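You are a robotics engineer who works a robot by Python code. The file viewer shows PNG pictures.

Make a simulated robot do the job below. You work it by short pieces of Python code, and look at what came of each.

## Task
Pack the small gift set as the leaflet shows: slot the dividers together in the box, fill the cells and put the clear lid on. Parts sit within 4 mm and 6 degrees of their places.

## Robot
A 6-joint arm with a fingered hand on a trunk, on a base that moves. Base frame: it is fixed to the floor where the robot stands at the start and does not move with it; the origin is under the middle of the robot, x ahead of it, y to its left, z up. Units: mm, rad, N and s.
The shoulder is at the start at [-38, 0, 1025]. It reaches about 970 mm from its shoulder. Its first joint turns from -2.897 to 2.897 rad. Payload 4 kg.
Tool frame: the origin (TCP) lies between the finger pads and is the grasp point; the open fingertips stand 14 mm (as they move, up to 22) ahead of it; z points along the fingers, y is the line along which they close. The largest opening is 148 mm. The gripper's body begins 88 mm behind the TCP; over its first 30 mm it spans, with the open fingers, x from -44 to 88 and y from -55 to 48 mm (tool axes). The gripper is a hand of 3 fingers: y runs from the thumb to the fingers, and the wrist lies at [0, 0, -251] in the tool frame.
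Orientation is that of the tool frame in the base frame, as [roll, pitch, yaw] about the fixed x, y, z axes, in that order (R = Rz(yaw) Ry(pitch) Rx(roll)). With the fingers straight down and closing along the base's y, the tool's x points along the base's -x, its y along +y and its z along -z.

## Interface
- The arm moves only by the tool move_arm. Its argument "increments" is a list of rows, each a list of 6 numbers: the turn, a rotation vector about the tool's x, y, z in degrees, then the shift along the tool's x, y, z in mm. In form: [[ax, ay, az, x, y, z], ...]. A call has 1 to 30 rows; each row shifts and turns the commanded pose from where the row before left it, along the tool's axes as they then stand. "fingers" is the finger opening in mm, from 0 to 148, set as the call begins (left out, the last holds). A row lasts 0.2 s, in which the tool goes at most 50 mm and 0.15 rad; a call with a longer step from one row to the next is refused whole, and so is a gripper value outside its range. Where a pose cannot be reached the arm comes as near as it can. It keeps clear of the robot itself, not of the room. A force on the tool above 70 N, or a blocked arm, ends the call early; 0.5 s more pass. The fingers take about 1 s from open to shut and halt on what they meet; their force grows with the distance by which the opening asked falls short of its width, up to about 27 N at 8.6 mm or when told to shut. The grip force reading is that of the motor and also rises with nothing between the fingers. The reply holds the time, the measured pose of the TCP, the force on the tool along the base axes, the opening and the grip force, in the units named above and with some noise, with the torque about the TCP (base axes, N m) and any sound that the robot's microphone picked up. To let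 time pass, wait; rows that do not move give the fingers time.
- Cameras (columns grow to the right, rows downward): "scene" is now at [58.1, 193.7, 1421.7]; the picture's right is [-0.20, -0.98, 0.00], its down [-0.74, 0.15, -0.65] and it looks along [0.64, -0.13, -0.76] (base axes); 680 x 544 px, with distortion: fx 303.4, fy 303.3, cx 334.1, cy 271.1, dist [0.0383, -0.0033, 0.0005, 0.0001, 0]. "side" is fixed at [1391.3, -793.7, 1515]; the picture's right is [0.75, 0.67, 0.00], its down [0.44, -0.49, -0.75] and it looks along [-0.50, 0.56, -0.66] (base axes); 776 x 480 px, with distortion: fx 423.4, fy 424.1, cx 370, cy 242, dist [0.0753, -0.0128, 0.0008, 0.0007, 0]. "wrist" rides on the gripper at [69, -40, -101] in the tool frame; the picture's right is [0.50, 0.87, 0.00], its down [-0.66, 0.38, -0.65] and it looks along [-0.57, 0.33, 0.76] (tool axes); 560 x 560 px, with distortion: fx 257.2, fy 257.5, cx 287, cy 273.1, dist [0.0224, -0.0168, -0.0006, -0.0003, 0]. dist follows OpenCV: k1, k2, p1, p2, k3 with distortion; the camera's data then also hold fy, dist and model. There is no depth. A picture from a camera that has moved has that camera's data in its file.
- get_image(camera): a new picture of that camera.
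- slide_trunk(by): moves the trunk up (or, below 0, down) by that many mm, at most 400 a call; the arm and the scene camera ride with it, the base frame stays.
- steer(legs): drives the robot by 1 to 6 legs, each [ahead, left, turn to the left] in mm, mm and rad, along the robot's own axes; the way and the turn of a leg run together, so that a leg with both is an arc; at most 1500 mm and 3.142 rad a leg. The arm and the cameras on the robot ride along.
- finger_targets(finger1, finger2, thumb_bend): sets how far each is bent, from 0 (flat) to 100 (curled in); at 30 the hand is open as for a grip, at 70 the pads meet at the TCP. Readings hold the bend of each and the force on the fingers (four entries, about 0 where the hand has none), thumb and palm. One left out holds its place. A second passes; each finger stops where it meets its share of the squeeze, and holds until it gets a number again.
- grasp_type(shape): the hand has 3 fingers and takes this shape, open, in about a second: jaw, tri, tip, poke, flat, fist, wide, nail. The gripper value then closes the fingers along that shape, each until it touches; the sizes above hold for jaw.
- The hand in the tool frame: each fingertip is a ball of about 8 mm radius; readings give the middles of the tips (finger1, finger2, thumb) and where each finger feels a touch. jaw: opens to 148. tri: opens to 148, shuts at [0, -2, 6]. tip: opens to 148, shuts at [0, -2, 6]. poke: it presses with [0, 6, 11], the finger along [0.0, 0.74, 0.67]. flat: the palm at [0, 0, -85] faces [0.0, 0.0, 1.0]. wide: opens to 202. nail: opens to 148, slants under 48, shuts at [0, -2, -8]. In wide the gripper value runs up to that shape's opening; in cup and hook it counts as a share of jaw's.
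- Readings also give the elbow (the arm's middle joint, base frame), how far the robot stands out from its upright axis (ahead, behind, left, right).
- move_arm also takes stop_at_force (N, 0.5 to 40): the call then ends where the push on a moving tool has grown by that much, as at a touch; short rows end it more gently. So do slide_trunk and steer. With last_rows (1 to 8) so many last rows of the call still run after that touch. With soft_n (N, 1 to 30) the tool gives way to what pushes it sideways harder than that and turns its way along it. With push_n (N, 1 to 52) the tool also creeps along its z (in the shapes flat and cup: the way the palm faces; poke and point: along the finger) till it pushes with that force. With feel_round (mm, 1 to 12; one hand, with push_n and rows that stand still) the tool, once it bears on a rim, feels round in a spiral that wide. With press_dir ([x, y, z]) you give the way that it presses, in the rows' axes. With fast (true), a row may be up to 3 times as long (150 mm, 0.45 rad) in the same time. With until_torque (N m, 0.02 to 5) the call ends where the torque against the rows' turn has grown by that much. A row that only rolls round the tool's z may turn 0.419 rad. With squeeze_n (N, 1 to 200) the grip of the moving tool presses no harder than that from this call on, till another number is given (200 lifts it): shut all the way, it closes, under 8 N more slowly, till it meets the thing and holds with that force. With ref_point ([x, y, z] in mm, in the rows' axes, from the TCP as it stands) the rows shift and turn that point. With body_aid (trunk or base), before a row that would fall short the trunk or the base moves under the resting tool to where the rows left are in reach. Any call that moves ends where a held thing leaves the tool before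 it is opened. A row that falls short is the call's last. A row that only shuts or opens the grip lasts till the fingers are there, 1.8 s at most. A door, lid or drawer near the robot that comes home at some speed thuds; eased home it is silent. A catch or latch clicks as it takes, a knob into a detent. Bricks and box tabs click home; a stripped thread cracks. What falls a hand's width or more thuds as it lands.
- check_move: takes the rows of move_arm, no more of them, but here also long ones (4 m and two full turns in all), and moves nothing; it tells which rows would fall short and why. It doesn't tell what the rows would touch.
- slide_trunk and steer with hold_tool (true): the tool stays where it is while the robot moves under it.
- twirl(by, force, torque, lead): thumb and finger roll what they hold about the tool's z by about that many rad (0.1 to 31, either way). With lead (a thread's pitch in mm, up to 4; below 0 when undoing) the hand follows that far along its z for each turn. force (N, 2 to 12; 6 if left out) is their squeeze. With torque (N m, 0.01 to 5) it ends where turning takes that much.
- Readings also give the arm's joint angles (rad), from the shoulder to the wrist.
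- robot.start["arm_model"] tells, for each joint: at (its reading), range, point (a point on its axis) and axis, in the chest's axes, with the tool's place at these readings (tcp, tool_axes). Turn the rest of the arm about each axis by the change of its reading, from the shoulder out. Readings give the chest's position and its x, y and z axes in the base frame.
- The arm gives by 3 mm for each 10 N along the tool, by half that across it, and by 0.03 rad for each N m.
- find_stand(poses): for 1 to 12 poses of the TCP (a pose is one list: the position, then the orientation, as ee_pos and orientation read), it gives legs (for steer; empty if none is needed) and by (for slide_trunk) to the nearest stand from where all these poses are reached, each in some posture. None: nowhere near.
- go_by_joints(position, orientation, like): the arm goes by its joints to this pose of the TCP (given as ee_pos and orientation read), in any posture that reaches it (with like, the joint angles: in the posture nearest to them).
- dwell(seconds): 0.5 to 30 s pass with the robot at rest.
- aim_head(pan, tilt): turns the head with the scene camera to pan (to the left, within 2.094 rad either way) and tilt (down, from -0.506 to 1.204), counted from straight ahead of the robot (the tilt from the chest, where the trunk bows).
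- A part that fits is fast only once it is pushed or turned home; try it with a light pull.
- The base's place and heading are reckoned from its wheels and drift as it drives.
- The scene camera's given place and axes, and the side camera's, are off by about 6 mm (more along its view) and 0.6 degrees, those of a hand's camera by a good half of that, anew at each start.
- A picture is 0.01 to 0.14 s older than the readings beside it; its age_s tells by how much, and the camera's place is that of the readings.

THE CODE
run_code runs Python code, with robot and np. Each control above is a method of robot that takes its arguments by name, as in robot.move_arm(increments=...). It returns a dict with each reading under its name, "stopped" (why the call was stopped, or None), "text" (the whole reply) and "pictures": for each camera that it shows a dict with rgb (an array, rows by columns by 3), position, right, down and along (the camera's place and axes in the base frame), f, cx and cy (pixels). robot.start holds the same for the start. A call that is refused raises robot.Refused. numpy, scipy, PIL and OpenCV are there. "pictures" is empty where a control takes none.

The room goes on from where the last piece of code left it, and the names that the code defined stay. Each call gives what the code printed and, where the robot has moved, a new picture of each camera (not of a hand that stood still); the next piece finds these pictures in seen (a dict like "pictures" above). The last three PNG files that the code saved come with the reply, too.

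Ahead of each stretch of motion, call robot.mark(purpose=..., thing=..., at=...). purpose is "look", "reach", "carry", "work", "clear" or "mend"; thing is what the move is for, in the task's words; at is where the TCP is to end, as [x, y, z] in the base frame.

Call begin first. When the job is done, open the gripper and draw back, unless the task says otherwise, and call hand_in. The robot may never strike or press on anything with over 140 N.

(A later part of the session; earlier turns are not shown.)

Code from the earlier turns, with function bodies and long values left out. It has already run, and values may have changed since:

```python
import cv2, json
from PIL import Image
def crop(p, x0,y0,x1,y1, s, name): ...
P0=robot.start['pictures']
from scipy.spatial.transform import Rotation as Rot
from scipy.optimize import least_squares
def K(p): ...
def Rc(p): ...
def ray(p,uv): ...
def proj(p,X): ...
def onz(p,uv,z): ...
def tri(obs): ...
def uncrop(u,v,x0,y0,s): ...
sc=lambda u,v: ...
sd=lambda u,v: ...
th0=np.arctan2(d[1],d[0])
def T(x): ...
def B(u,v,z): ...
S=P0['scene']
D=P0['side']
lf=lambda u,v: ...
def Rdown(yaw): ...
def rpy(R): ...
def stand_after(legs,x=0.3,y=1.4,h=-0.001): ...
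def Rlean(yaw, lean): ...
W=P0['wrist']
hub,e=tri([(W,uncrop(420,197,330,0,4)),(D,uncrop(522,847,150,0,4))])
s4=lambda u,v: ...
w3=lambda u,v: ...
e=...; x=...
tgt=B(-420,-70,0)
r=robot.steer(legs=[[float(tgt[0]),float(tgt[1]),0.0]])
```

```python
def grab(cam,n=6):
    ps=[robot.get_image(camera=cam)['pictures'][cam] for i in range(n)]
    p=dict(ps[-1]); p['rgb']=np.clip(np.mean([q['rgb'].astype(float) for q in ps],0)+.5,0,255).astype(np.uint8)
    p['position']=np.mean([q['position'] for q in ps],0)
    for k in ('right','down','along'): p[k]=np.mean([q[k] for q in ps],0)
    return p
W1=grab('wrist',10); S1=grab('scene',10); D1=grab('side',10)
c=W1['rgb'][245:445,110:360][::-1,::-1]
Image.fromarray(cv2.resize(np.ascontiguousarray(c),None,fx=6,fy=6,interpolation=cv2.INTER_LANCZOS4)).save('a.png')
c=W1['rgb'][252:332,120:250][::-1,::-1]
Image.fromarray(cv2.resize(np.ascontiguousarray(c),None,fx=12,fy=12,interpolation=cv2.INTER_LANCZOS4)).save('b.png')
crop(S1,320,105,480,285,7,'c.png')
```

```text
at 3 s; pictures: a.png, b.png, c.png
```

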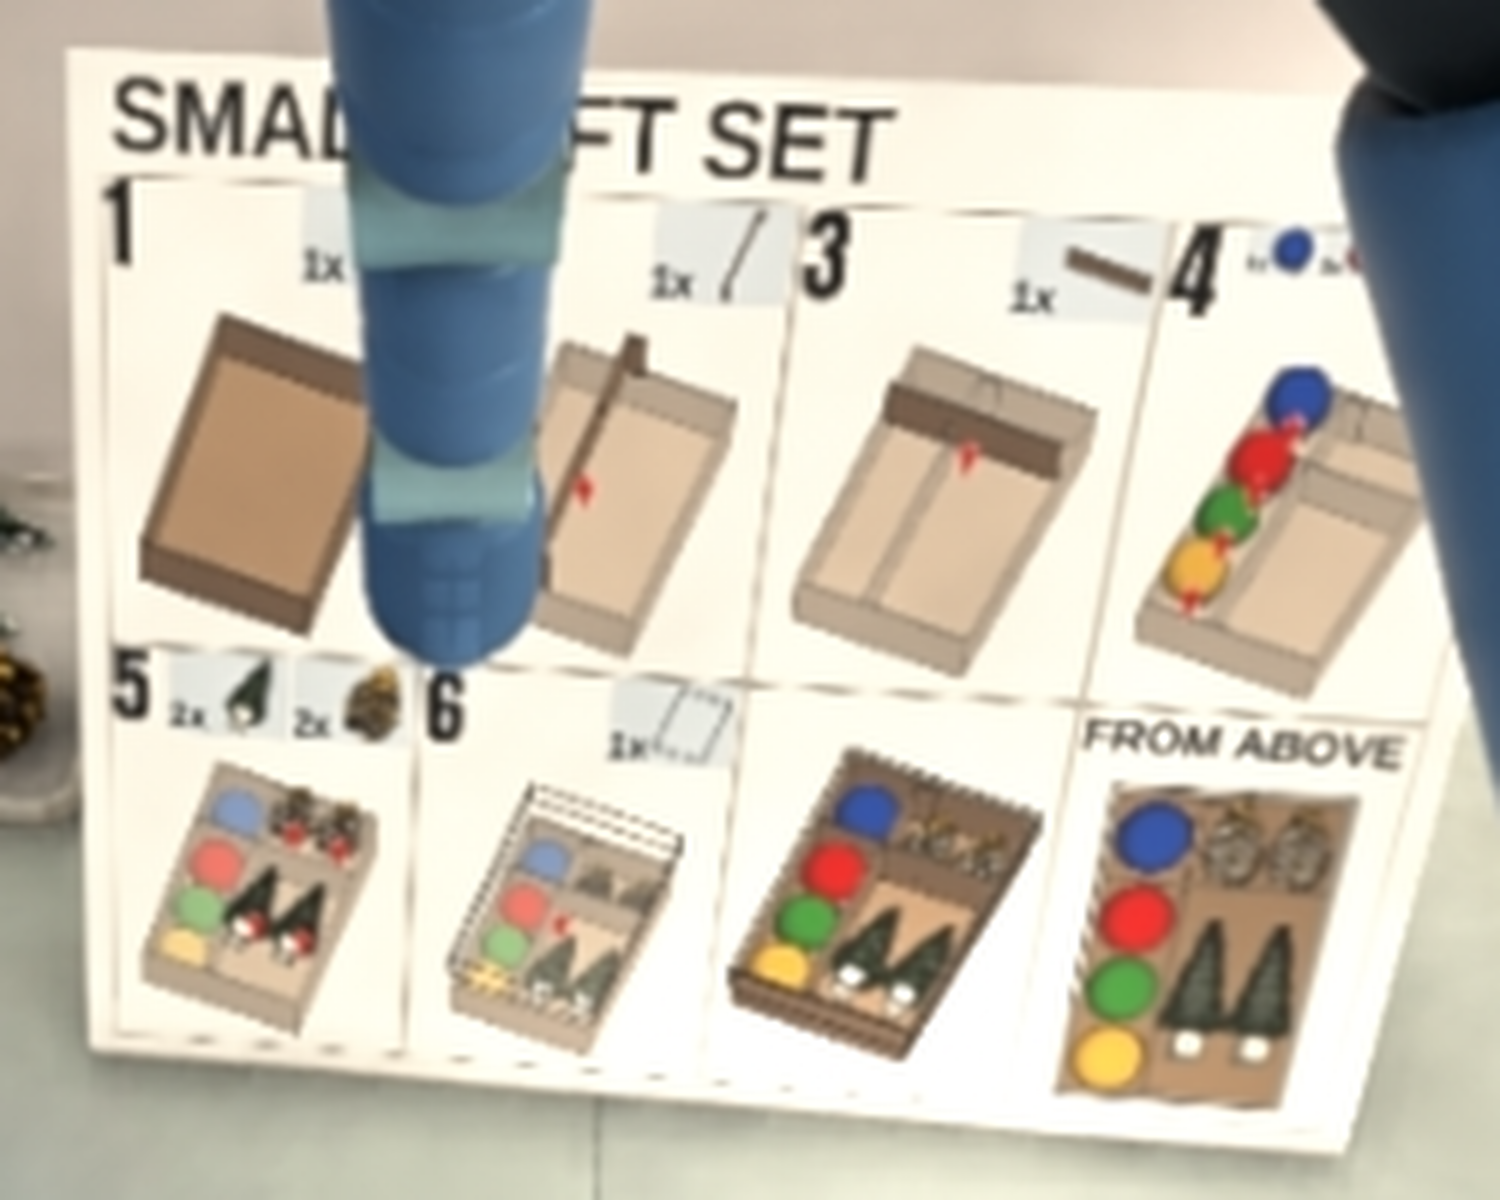

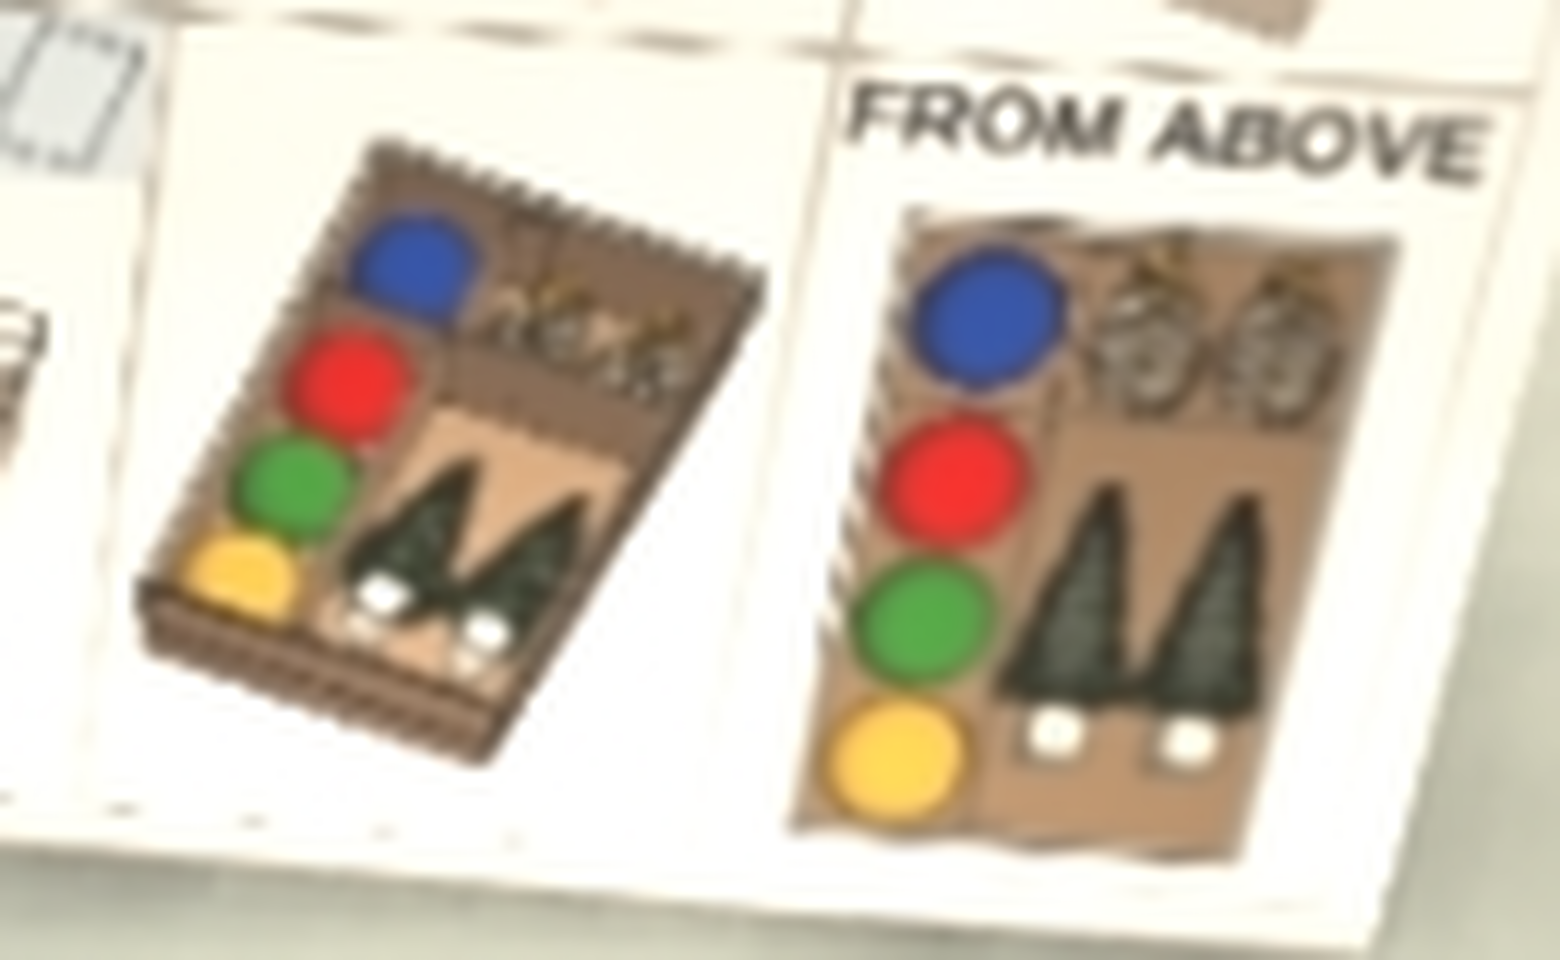

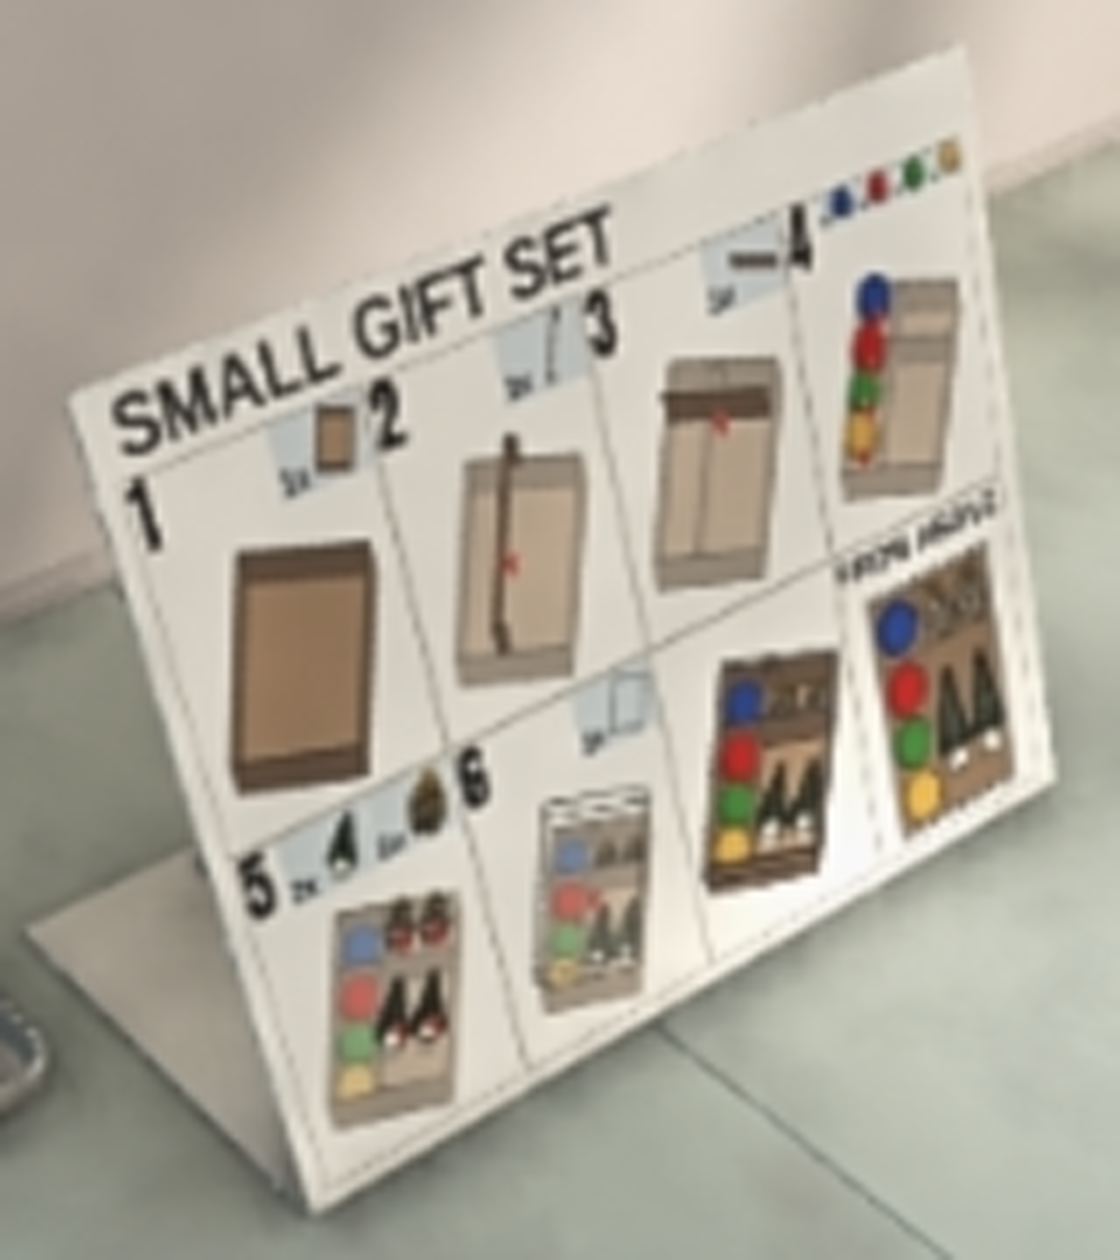

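```python
def fromb(u,v): # b.png coords -> wrist px
    x=(u+.5)/12-.5; y=(v+.5)/12-.5
    return (249-x,331-y)
cs=[fromb(*q) for q in [(907,207),(1402,236),(1240,864),(786,833)]]
# outer outline (lid/box) taken as 154 x 220 mm
s=5; Wd,Ht=154,220; m=15
und=lambda q: cv2.undistortPoints(np.array([q],float),K(W1),np.array(W1['dist']))[:,0,:]
dst=np.array([[m,m],[m+Wd,m],[m+Wd,m+Ht],[m,m+Ht]],float)*s
H,_=cv2.findHomography(dst,und(cs))
gx,gy=np.meshgrid(np.arange((Wd+2*m)*s),np.arange((Ht+2*m)*s))
n=cv2.perspectiveTransform(np.stack([gx,gy],-1).reshape(1,-1,2).astype(float),H)[0]
uv,_=cv2.projectPoints(np.c_[n,np.ones(len(n))],np.zeros(3),np.zeros(3),K(W1),np.array(W1['dist']))
mp=uv.reshape(gx.shape+(2,)).astype(np.float32)
im=cv2.remap(W1['rgb'],mp[...,0],mp[...,1],cv2.INTER_LANCZOS4)
im=np.clip((im.astype(float)-40)*1.3,0,255).astype(np.uint8)
for v in range(-80,81,20):
    x=int((m+Wd/2-v)*s); cv2.line(im,(x,0),(x,im.shape[0]),(0,255,255),1); cv2.putText(im,str(v),(x+2,15),0,.5,(0,0,0),1)
for u in range(-100,101,20):
    y=int((m+Ht/2-u)*s); cv2.line(im,(0,y),(im.shape[1],y),(0,255,255),1); cv2.putText(im,str(u),(2,y-2),0,.5,(0,0,0),1)
Image.fromarray(im).save('a.png')
crop(S1,40,310,290,544,5,'b.png')
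crop(S1,180,200,370,450,5,'c.png')
```

```text
at 3 s; pictures: a.png, b.png, c.png
```

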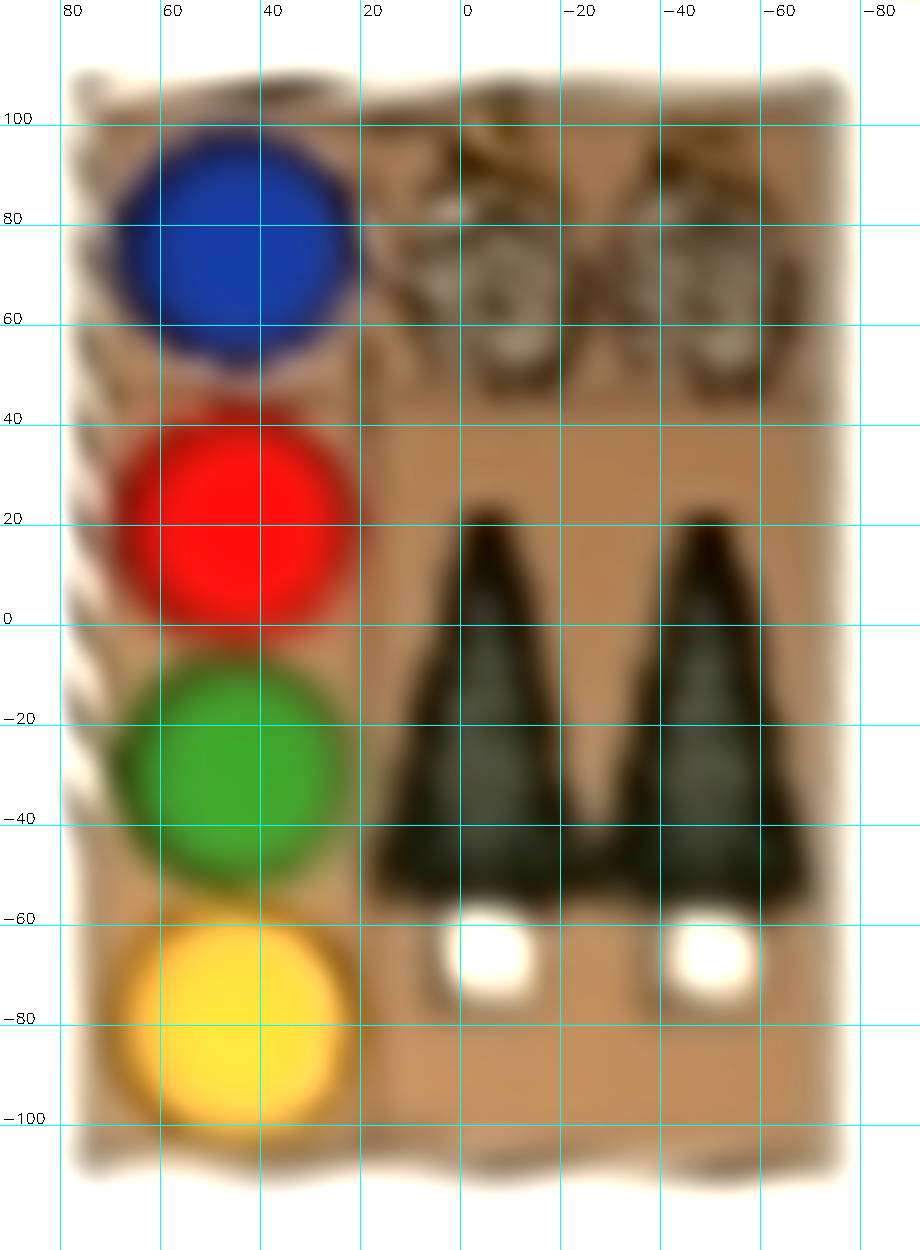

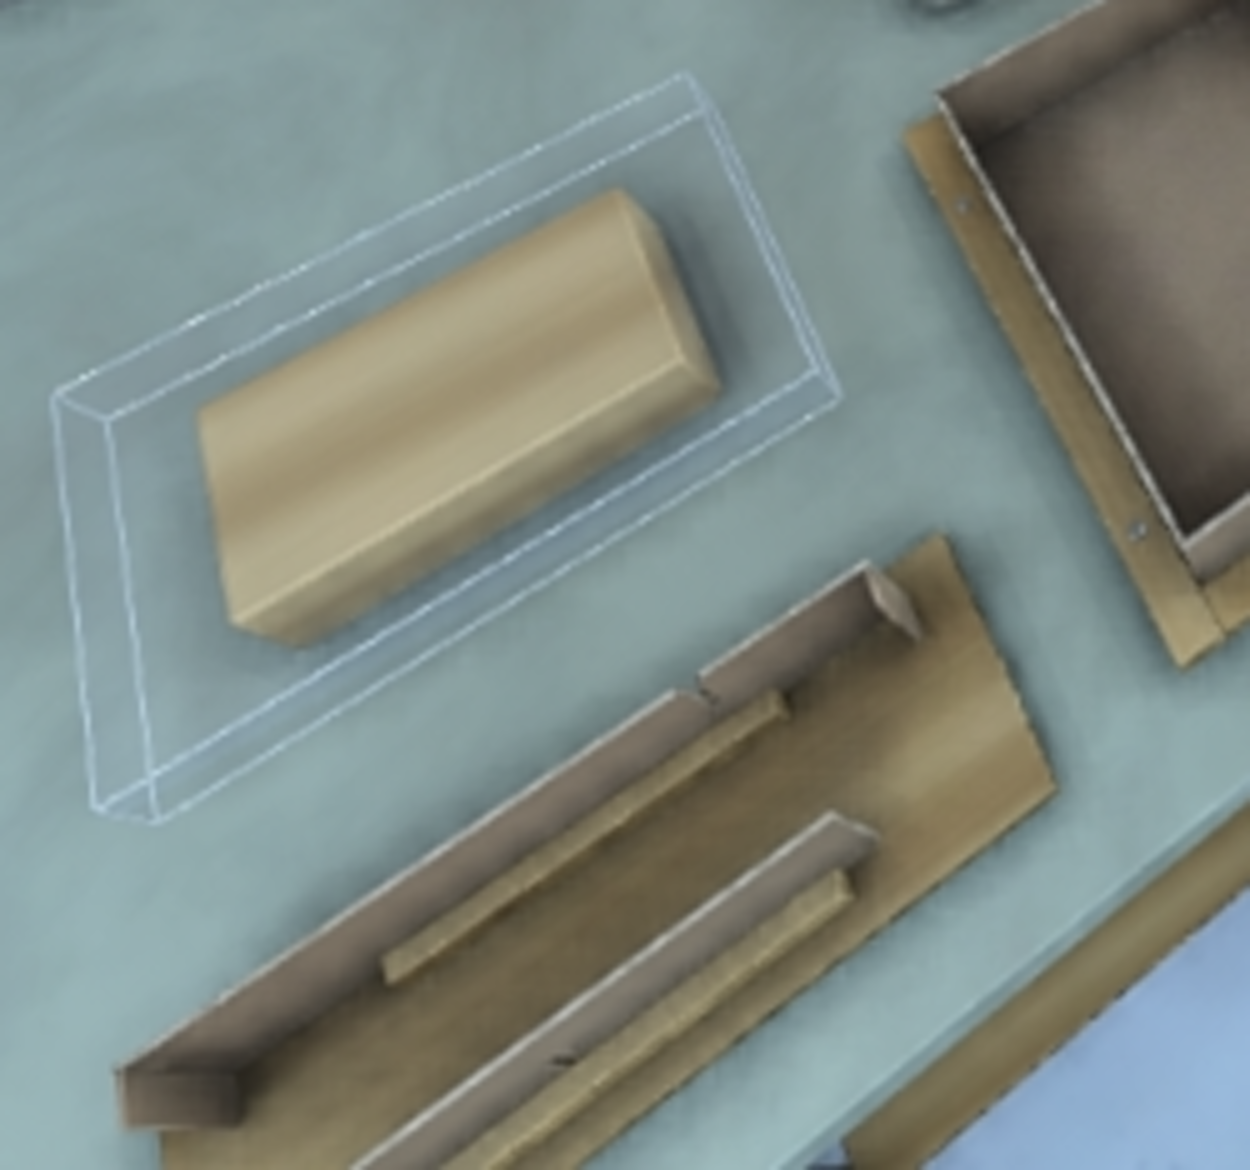

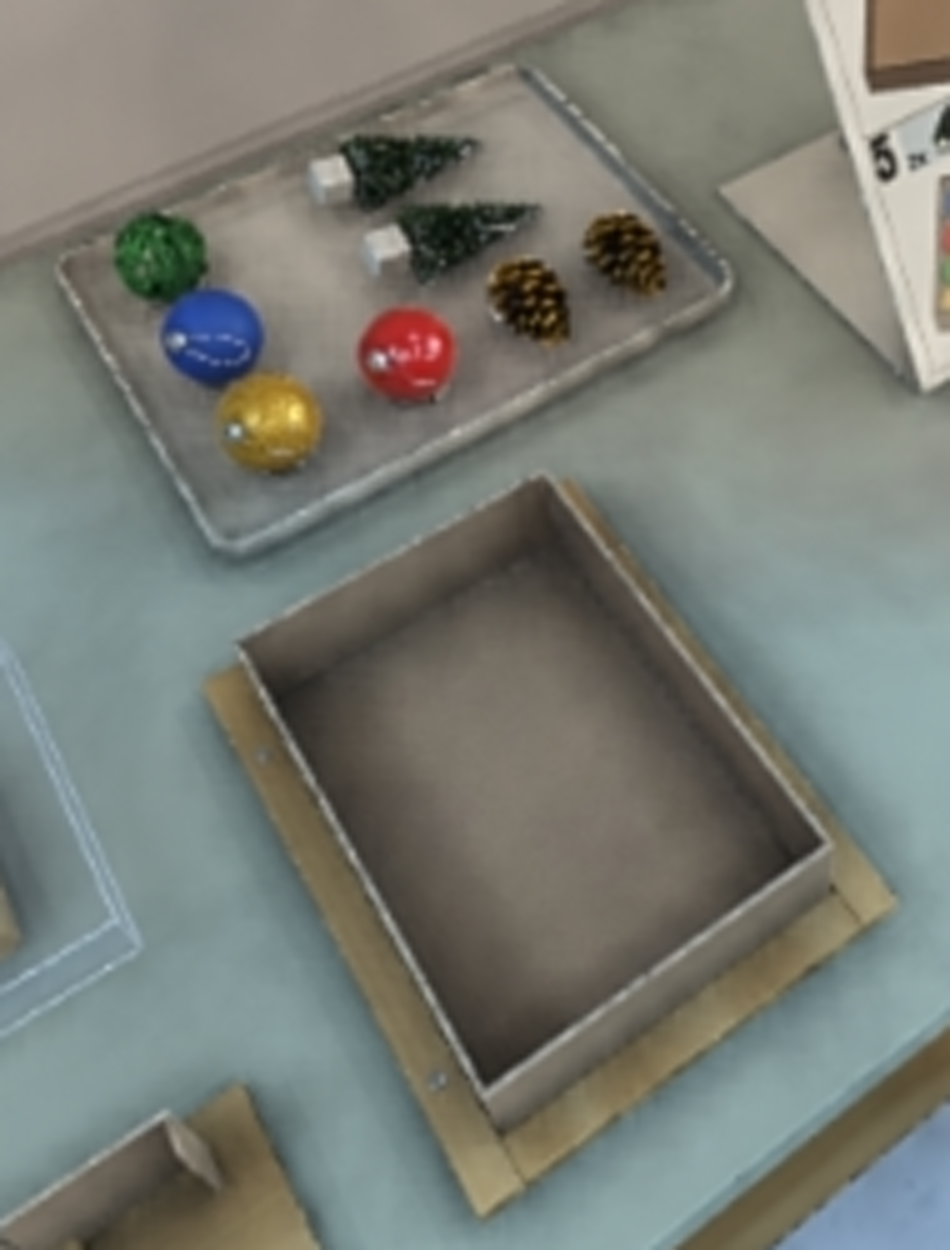

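```python
x,y,h=r['robot x, y, heading']
tgt=B(-310,10,0); t=th0-h
dw=np.array([tgt[0]-x,tgt[1]-y]); dl=np.array([[np.cos(h),np.sin(h)],[-np.sin(h),np.cos(h)]])@dw
s_,c_=np.sin(t)/t,(1-np.cos(t))/t
a,l=np.linalg.solve([[s_,-c_],[c_,s_]],dl); print(a,l,t)
robot.mark(purpose='reach',thing='long divider',at=B(49,-212,1118).tolist())
r=robot.steer(legs=[[float(a),float(l),float(t)]])
print(r['text']); print(T(r['robot x, y, heading'][:2]+[0]))
```

```text
87.65394044102041 97.10373230497588 0.42661697665872145
t: 8.7
ee_pos: [817.0, -334.0, 1117.6]
orientation: [-3.141, -0.002, -2.847]
ft_force: [-0.6, -0.5, 0.2]
ft_torque: [-0.01, -0.01, -0.01]
width: 147.9
finger_force: 0.0
shape: jaw
bend: [30.0, 30.0, 30.0]
finger forces: [0.1, 0.0, 0.1, 0.0, 0.0, 0.0]
fingertips: [[70.7, 41.3, 5.5], [-70.7, 41.6, 5.9], [0.0, -81.9, 5.8]]
joint angles: [0.597, 0.03, 0.0, 1.538, 0.106, 1.419, -2.176]
elbow: [485.5, -228.9, 1383.0]
trunk travel left (down, up): [-175.0, 142.0]
robot x, y, heading: [406.5, -225.5, 0.295]
stands out: [442.0, 313.0, 348.0, 313.0]
chest position: [343.7, -244.8, 1030.1]
chest axes: [[0.9399, 0.2854, -0.1875], [-0.2905, 0.9569, 0.0], [0.1794, 0.0545, 0.9823]]
head pan, tilt: [-0.202, 0.86]
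stops so far: 1
stopped in leg 1: the robot was blocked (the scanner: something stands in the base's way); the commanded pose is now the measured one
[-345.3  -21.     0. ]
at 9 s; pictures: scene, wrist, side
```

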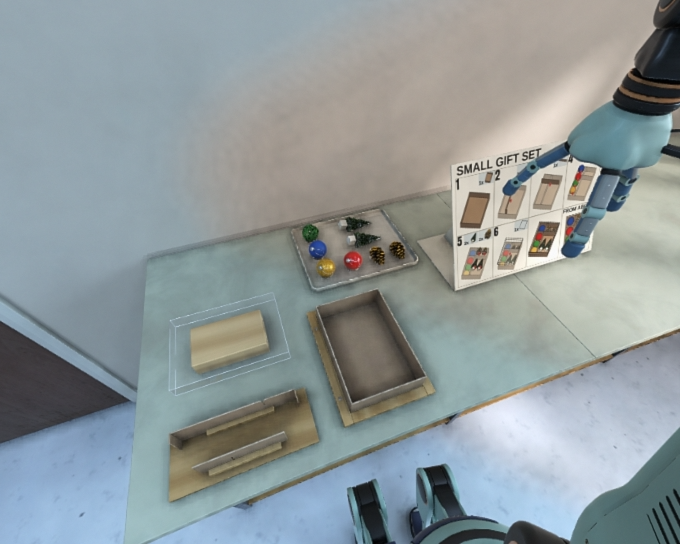

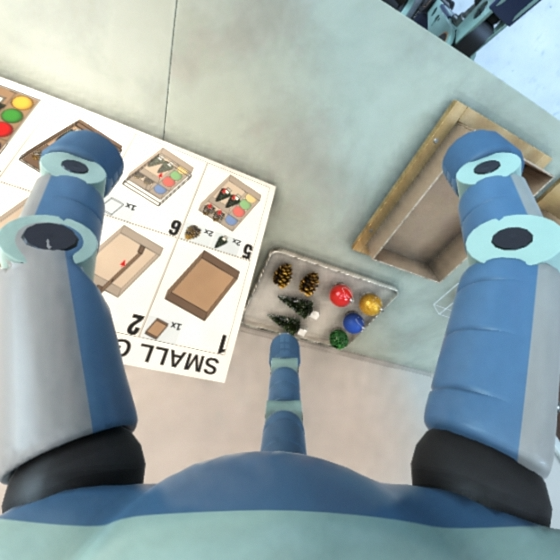

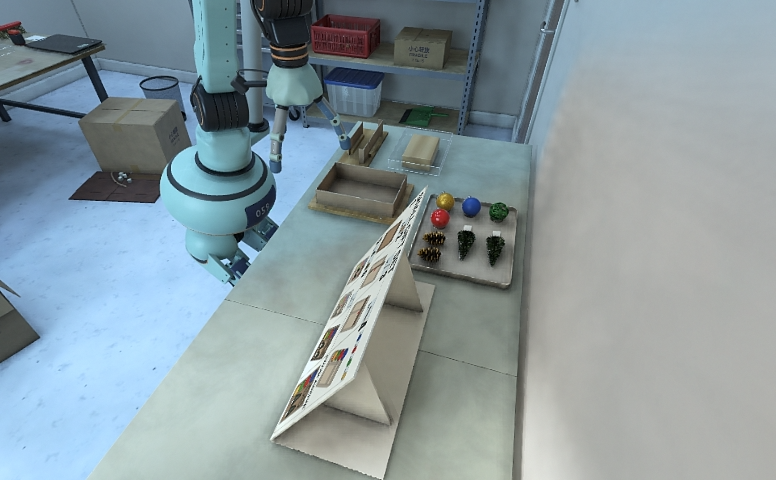

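```python
import pickle
ps=[robot.get_image(camera='wrist') for i in range(4)]
for q in ps: print(q['pictures']['wrist']['position'],np.round(q['pictures']['wrist']['along'],4).tolist(), list(q.keys()))
W2=grab('wrist',10); S2=grab('scene',10); D2=grab('side',10)
def Rof(r): return Rot.from_euler('xyz',r['orientation']).as_matrix()
def rows_between(p0,R0,p1,R1,n):
    rv=Rot.from_matrix(R0.T@R1).as_rotvec()/n; rows=[]; R=R0.copy()
    for i in range(n):
        rows.append(list(np.degrees(rv))+list(R.T@(np.array(p1)-p0)/n)); R=R@Rot.from_rotvec(rv).as_matrix()
    return rows
def chk(p1,R1,p0=None,R0=None):
    p0=np.array(r['ee_pos']) if p0 is None else p0; R0=Rof(r) if R0 is None else R0
    return robot.check_move(increments=[[float(x) for x in q] for q in rows_between(p0,R0,p1,R1,6)])['text']
for q,l in [((373,9,835),0.15),((373,9,835),0.25),((373,9,835),0.32),((374,-125,830),0.25),((374,-125,830),0.35),((303,9,835),0.0),((303,-125,830),0.0),((303,-125,830),0.1),((-80,45,850),0)]:
    print(q,l,chk(B(*q),Rlean(th0,l)))
print(chk(B(-60,270,860),Rdown(th0-np.pi/2)))
print(chk(B(-60,270,860),Rdown(th0+np.pi/2)))
crop(S2,150,270,450,520,4,'a.png')
```

```text
[ 761.3 -390.7 1218.9] [0.447, 0.4773, -0.7566] ['stopped', 'text', 'taken', 'pictures']
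[ 761.3 -390.7 1218.9] [0.447, 0.4773, -0.7566] ['stopped', 'text', 'taken', 'pictures']
[ 761.3 -390.7 1218.9] [0.447, 0.4773, -0.7566] ['stopped', 'text', 'taken', 'pictures']
[ 761.3 -390.7 1218.9] [0.447, 0.4773, -0.7566] ['stopped', 'text', 'taken', 'pictures']
(373, 9, 835) 0.15 every row is in reach
fingertips at the last pose, as now bent (base frame): [[968.0, 109.0, 820.0], [1095.0, 168.0, 841.0], [1083.0, 27.0, 831.0]]
(373, 9, 835) 0.25 every row is in reach
fingertips at the last pose, as now bent (base frame): [[970.0, 110.0, 813.0], [1095.0, 167.0, 848.0], [1083.0, 27.0, 831.0]]
(373, 9, 835) 0.32 every row is in reach
fingertips at the last pose, as now bent (base frame): [[971.0, 111.0, 808.0], [1094.0, 167.0, 853.0], [1084.0, 27.0, 831.0]]
(374, -125, 830) 0.25 every row is in reach
fingertips at the last pose, as now bent (base frame): [[1026.0, -11.0, 808.0], [1151.0, 46.0, 843.0], [1140.0, -95.0, 826.0]]
(374, -125, 830) 0.35 every row is in reach
fingertips at the last pose, as now bent (base frame): [[1029.0, -10.0, 801.0], [1150.0, 45.0, 850.0], [1140.0, -94.0, 826.0]]
(303, 9, 835) 0.0 every row is in reach
fingertips at the last pose, as now bent (base frame): [[902.0, 79.0, 830.0], [1032.0, 138.0, 830.0], [1018.0, -3.0, 830.0]]
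(303, -125, 830) 0.0 every row is in reach
fingertips at the last pose, as now bent (base frame): [[958.0, -42.0, 825.0], [1087.0, 16.0, 825.0], [1074.0, -125.0, 825.0]]
(303, -125, 830) 0.1 every row is in reach
fingertips at the last pose, as now bent (base frame): [[959.0, -42.0, 818.0], [1088.0, 17.0, 832.0], [1074.0, -125.0, 825.0]]
(-80, 45, 850) 0 every row is in reach
fingertips at the last pose, as now bent (base frame): [[539.0, -47.0, 844.0], [668.0, 12.0, 845.0], [655.0, -129.0, 844.0]]
every row is in reach
fingertips at the last pose, as now bent (base frame): [[553.0, 240.0, 855.0], [612.0, 111.0, 855.0], [471.0, 125.0, 854.0]]
every row is in reach
fingertips at the last pose, as now bent (base frame): [[538.0, 77.0, 854.0], [479.0, 206.0, 855.0], [620.0, 193.0, 855.0]]
at 9 s; pictures: scene, wrist, side, a.png
```

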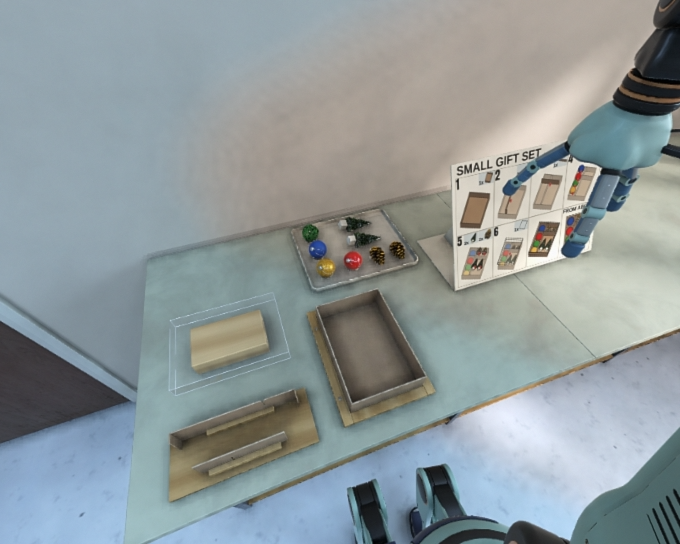

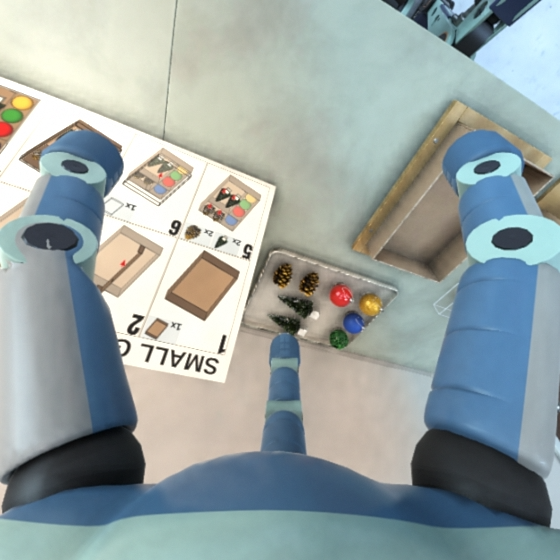

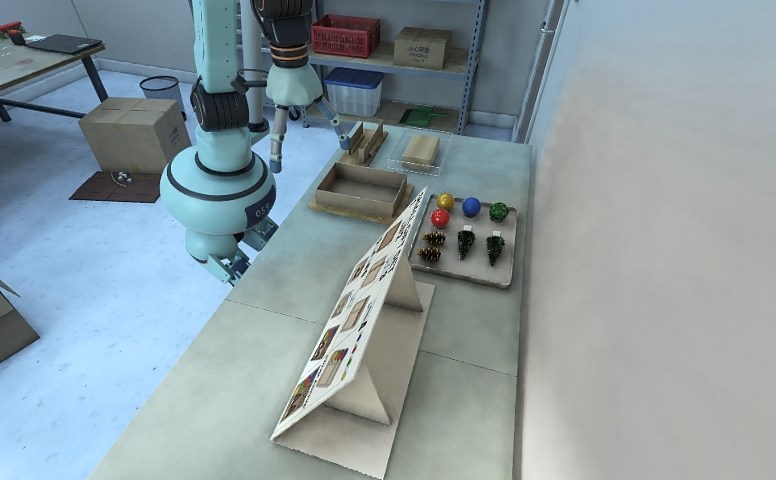

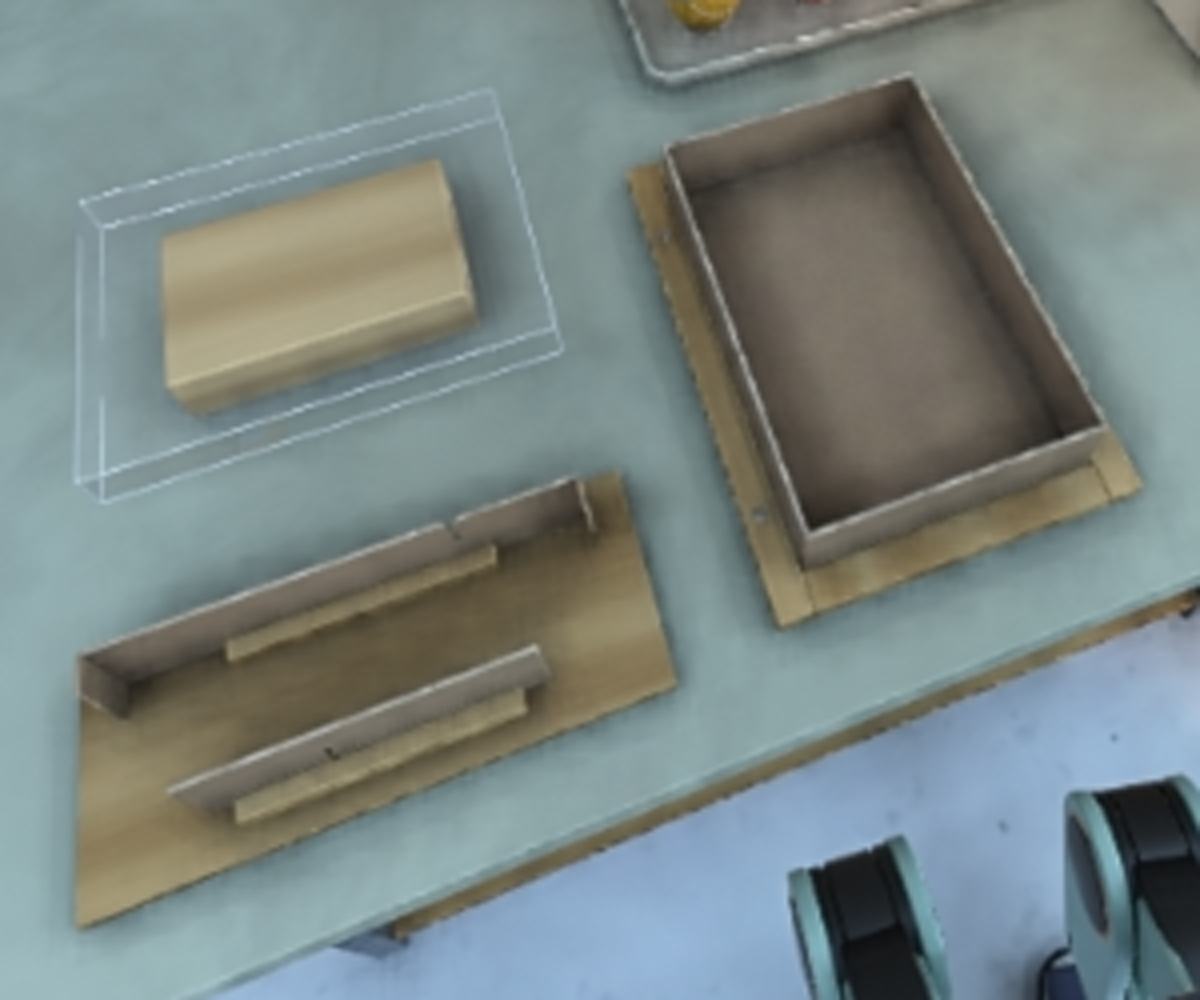

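```python
IM={'S0':P0['scene'],'S1':S1,'S2':S2,'W0':P0['wrist'],'W1':W1,'W2':W2,'D':D2}
OBS=[]
def add(im,x0,y0,s,d):
    for k,q in d.items(): OBS.append((im,k,uncrop(q[0],q[1],x0,y0,s)))
add('S2',150,270,4,dict(bBL=(666,148),bBR=(911,76),bFR=(1103,426),bFL=(807,535),hBL=(628,174),hFL=(781,628),hFR=(1141,486),lBL=(81,203),lBR=(491,89),lFR=(555,326),lFL=(76,481),kBL=(103,227),kFR=(563,351),kFL=(104,501),kBR=(497,117),dL=(79,657),dR=(578,478),fL=(80,697),fR=(586,511),slot=(447,521),sL=(168,792),sR=(536,647),sslot=(329,748),rFL=(80,927),rFR=(677,684),rBR=(620,472)))
add('S1',40,310,5,dict(lBL=(55,397),lBR=(684,75),lFR=(818,370),lFL=(95,808),kBL=(107,417),kBR=(708,108),kFR=(841,397),kFL=(157,823),dL=(117,1071),dR=(867,563),fR=(884,603),fL=(125,1127),slot=(686,685),sR=(832,814),rBR=(941,535),rFR=(1057,789),sslot=(555,1060)))
add('S1',180,200,5,dict(bBL=(238,645),bBR=(544,474),bFR=(830,845),bFL=(484,1094),hBL=(204,686),hFL=(483,1218),hFR=(896,905),gold=(269,421),blue=(212,337),green=(160,256),red=(407,354)))
add('S0',210,130,5,dict(gold=(585,282),blue=(527,233),green=(472,190),red=(676,242),bFL=(858,590),bFR=(1060,478),bBR=(808,295),bBL=(616,381),hFR=(1093,541),hBL=(577,433),hFL=(847,688),sR=(672,696),sL=(419,836),lFR=(579,521),lBR=(434,378),lBL=(81,528),lFL=(207,706),kFL=(219,738),kFR=(577,560),kBR=(435,414),kBL=(95,564),dR=(657,594),dL=(295,782),rFL=(358,988),rFR=(777,742)))
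add('D',290,110,5,dict(gold=(777,459),blue=(907,485),green=(1044,510),red=(751,541),bFL=(229,263),bFR=(132,402),bBR=(518,468),bBL=(584,323),hFR=(92,482),hBL=(618,373),sR=(292,156),sL=(362,60),lFR=(492,249),lBR=(750,288),lBL=(815,116),lFL=(582,85),kFR=(493,288),kBR=(742,329),dR=(369,196),fR=(346,193),dL=(463,50),fL=(443,47)))
add('W0',170,240,4,dict(bFR=(259,189),bFL=(561,212),bBR=(270,440),hFR=(230,90),hFL=(598,120),sR=(806,230),sL=(1084,251),dR=(718,303),dL=(1089,328),red=(293,507),rFR=(696,118),rBR=(657,246),lFR=(657,372),lFL=(1022,398),lBL=(921,527),lBR=(607,509),kFR=(653,335),kFL=(1003,360)))
crop(W2,230,80,560,360,4,'a.png')
crop(W1,330,190,560,390,5,'b.png')
crop(S2,280,195,430,300,8,'c.png')
```

```text
at 9 s; pictures: a.png, b.png, c.png
```

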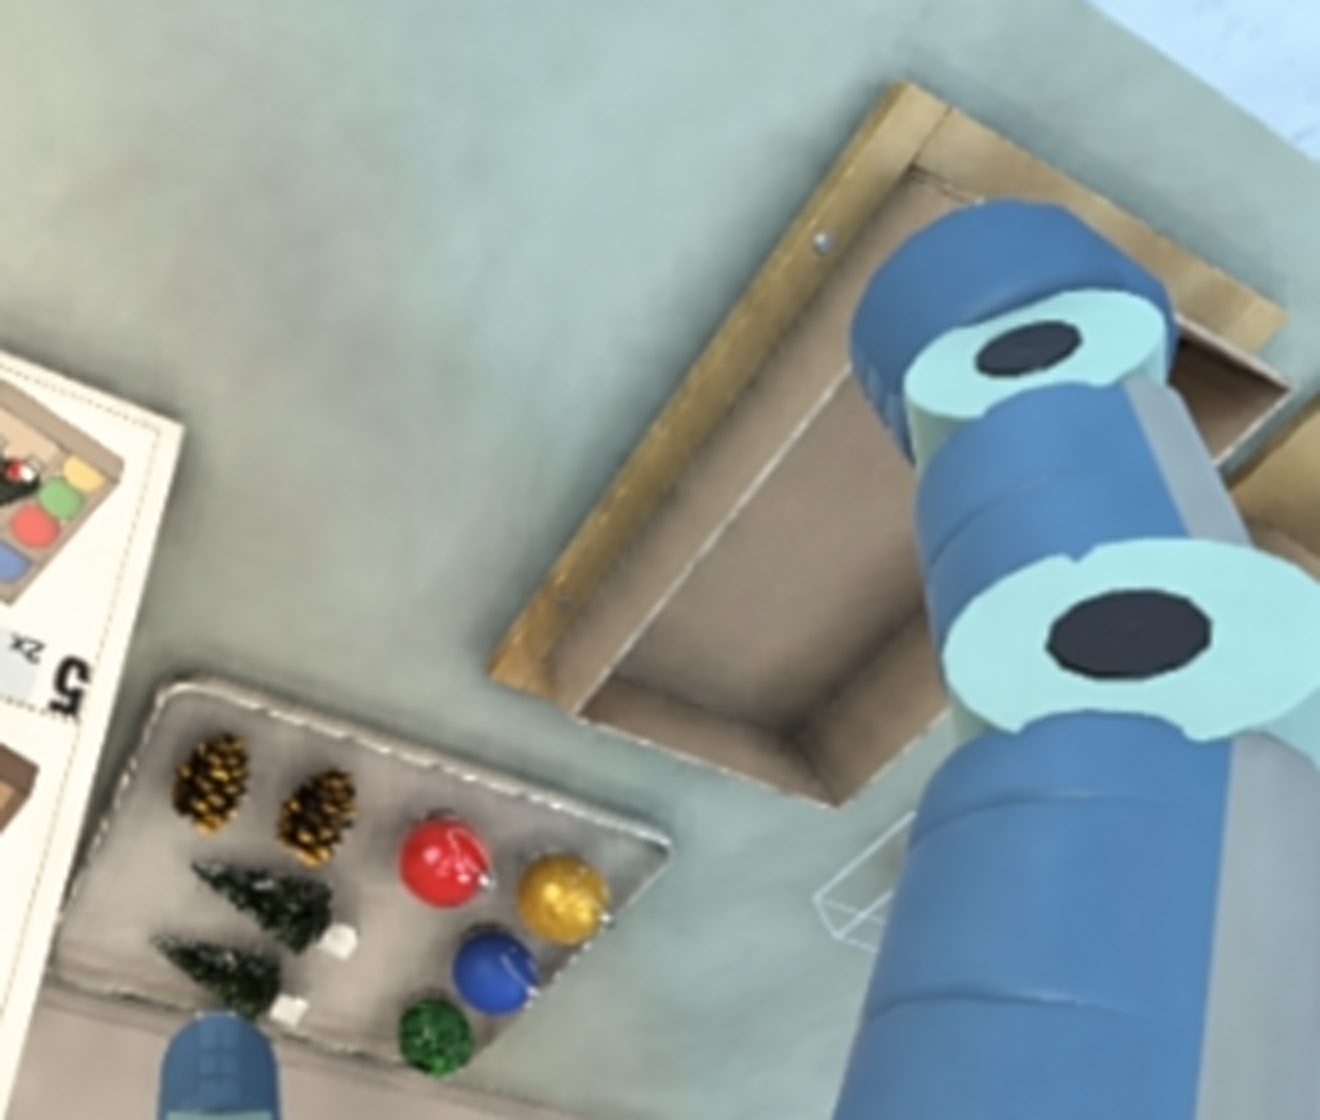

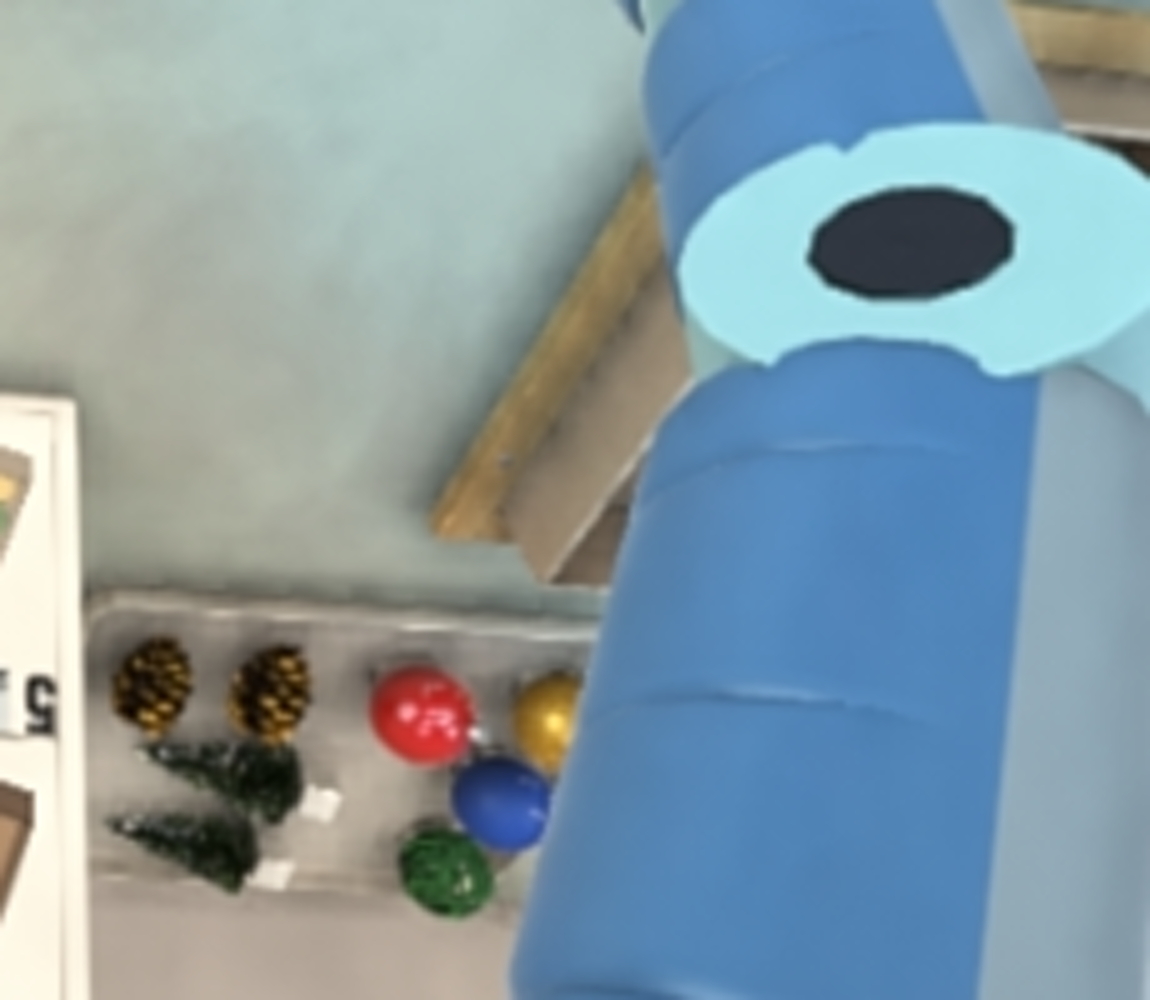

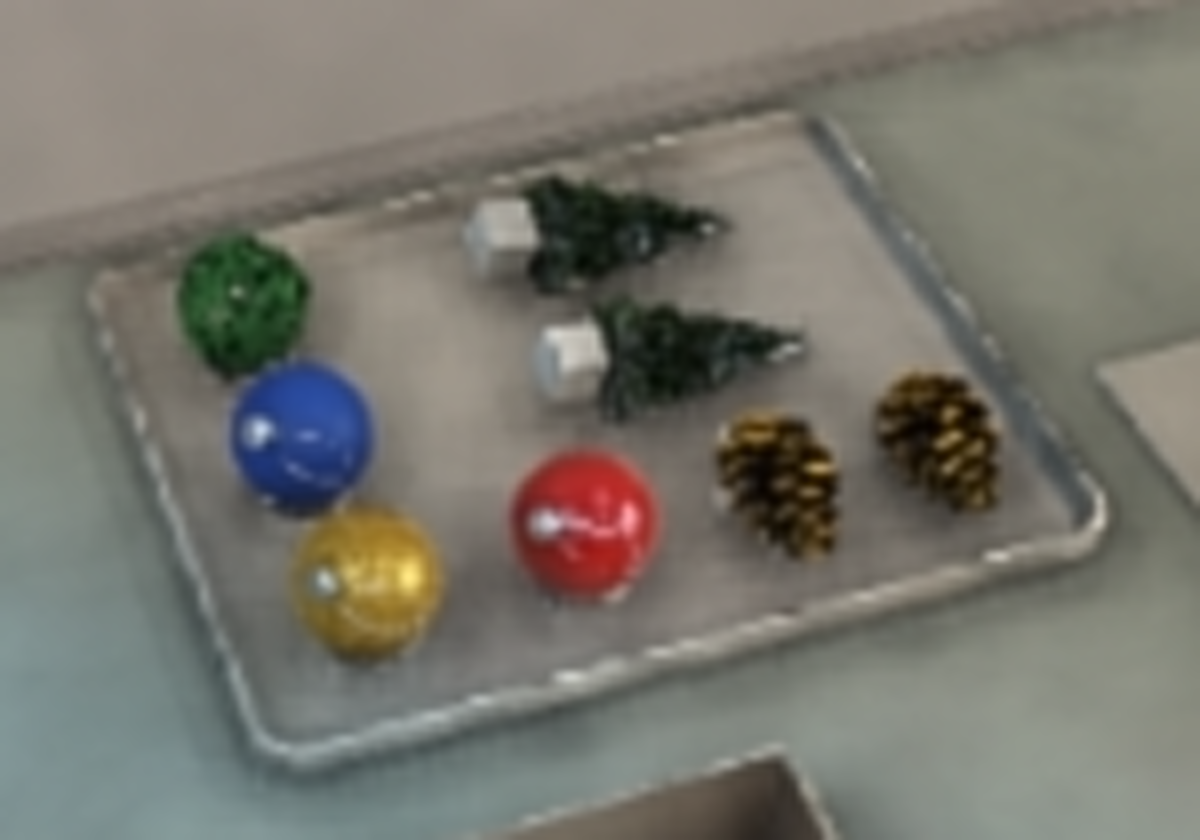

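```python
add('W2',230,80,4,dict(hFR=(902,81),hBR=(490,675),hFL=(1287,318),bFL=(1291,388),bBR=(572,716),bBL=(838,809),red=(444,863),gold=(563,898),blue=(494,971),green=(435,1037),kBR=(816,902),lBR=(838,937)))
add('W1',330,190,5,dict(hBR=(431,532),bBR=(546,583),red=(422,715),blue=(502,803),green=(446,870)))
add('S2',280,195,8,dict(green=(244,303),blue=(302,437),gold=(367,583),red=(585,523)))
def corr(p,e,odo=None):
    q=dict(p); R=Rc(p); pos=np.array(p['position'],float)+R@e[:3]; R=R@Rot.from_rotvec(e[3:6]).as_matrix()
    if odo is not None:
        Rz=Rot.from_euler('z',odo[2]).as_matrix(); c=np.array([400,-230,0.]); pos=Rz@(pos-c)+c+[odo[0],odo[1],0]; R=Rz@R
    q['position']=pos;q['right'],q['down'],q['along']=R.T; return q
def cams(x):
    eS,eW,eD=x[0:6],x[6:12],x[12:18]; o0,o1=x[18:21],x[21:24]
    out={}
    for k,p in IM.items():
        e={'S':eS,'W':eW,'D':eD}[k[0]]
        odo=o0 if k in('S0','W0','D') else (o1 if k in('S1','W1') else None)
        out[k]=corr(p,e,odo)
    return out
names=sorted({k for _,k,_ in OBS if sum(o[1]==k for o in OBS)>1})
X0=np.array([tri([(IM[i],uv) for i,k,uv in OBS if k==n])[0] for n in names])
sig=np.r_[[4,4,6,.006,.006,.006],[2,2,3,.004,.004,.004],[4,4,6,.006,.006,.006],[10,10,.02],[4,4,.01]]
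def res(x):
    cs=cams(x); Xs=x[24:].reshape(-1,3); out=[]
    for im in IM:
        oo=[(names.index(k),uv) for i,k,uv in OBS if i==im and k in names]
        if oo: out.append(((proj(cs[im],Xs[[a for a,_ in oo]])-np.array([b for _,b in oo]))/0.4).ravel())
    return np.r_[np.concatenate(out),x[:24]/sig]
sol=least_squares(res,np.r_[np.zeros(24),X0.ravel()],loss='soft_l1',x_scale=np.r_[sig,np.ones(X0.size)])
x=sol.x; print(np.round(x[:24],4).tolist(), np.sqrt(np.mean(sol.fun**2)))
XX=dict(zip(names,x[24:].reshape(-1,3)))
for n in names: print(n,T(XX[n]))
CS=cams(x)
for i,k,uv in OBS:
    if k in XX:
        e=proj(CS[i],XX[k])[0]-uv
        if np.linalg.norm(e)>1.0: print('out',i,k,e)
```

```text
[2.2607, -0.379, -0.5518, -0.0062, -0.0052, 0.0028, 0.5405, 0.3722, 0.8811, -0.0009, 0.0001, -0.0001, -0.5123, 0.6802, -0.927, -0.0037, 0.0032, -0.0019, -0.2725, -0.6143, 0.0084, 0.5082, -2.3644, 0.0048] 0.7191763684551702
bBL [108.9  78.3 856.3]
bBR [109.5 -70.1 856.7]
bFL [-107.7   78.1  856.4]
bFR [-106.8  -71.3  855.2]
blue [304.4  16.7 829.9]
dL [-52.3 378.8 861.1]
dR [-51.5 168.  860.9]
fL [-66.8 378.4 861.2]
fR [-66.1 167.6 861. ]
gold [233.8  16.3 831.2]
green [375.6  17.  829.9]
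hBL [127.   97.9 813.7]
hBR [133.3 -87.4 804. ]
hFL [-128.6   97.5  811.1]
hFR [-127.5  -91.7  808.8]
kBL [190.7 386.7 815.8]
kBR [189.8 162.  817.5]
kFL [ 30.5 385.9 818. ]
kFR [ 31.9 161.  816.3]
lBL [188.8 386.8 844.6]
lBR [189.7 161.3 845.5]
lFL [ 31.4 387.  845.2]
lFR [ 31.6 160.3 844.9]
rBR [-35.1 149.6 806.4]
rFL [-134.1  397.6  806.9]
rFR [-133.5  148.9  806.2]
red [233.8 -59.1 831.6]
sL [-113.1  346.   860.5]
sR [-112.3  201.3  860.7]
slot [-48.5 228.1 855.6]
sslot [-114.   291.7  835.9]
out W0 dR [-2.   0.2]
out W2 hFL [-0.1 -1.4]
at 9 s; pictures: none, as the robot has not moved
```

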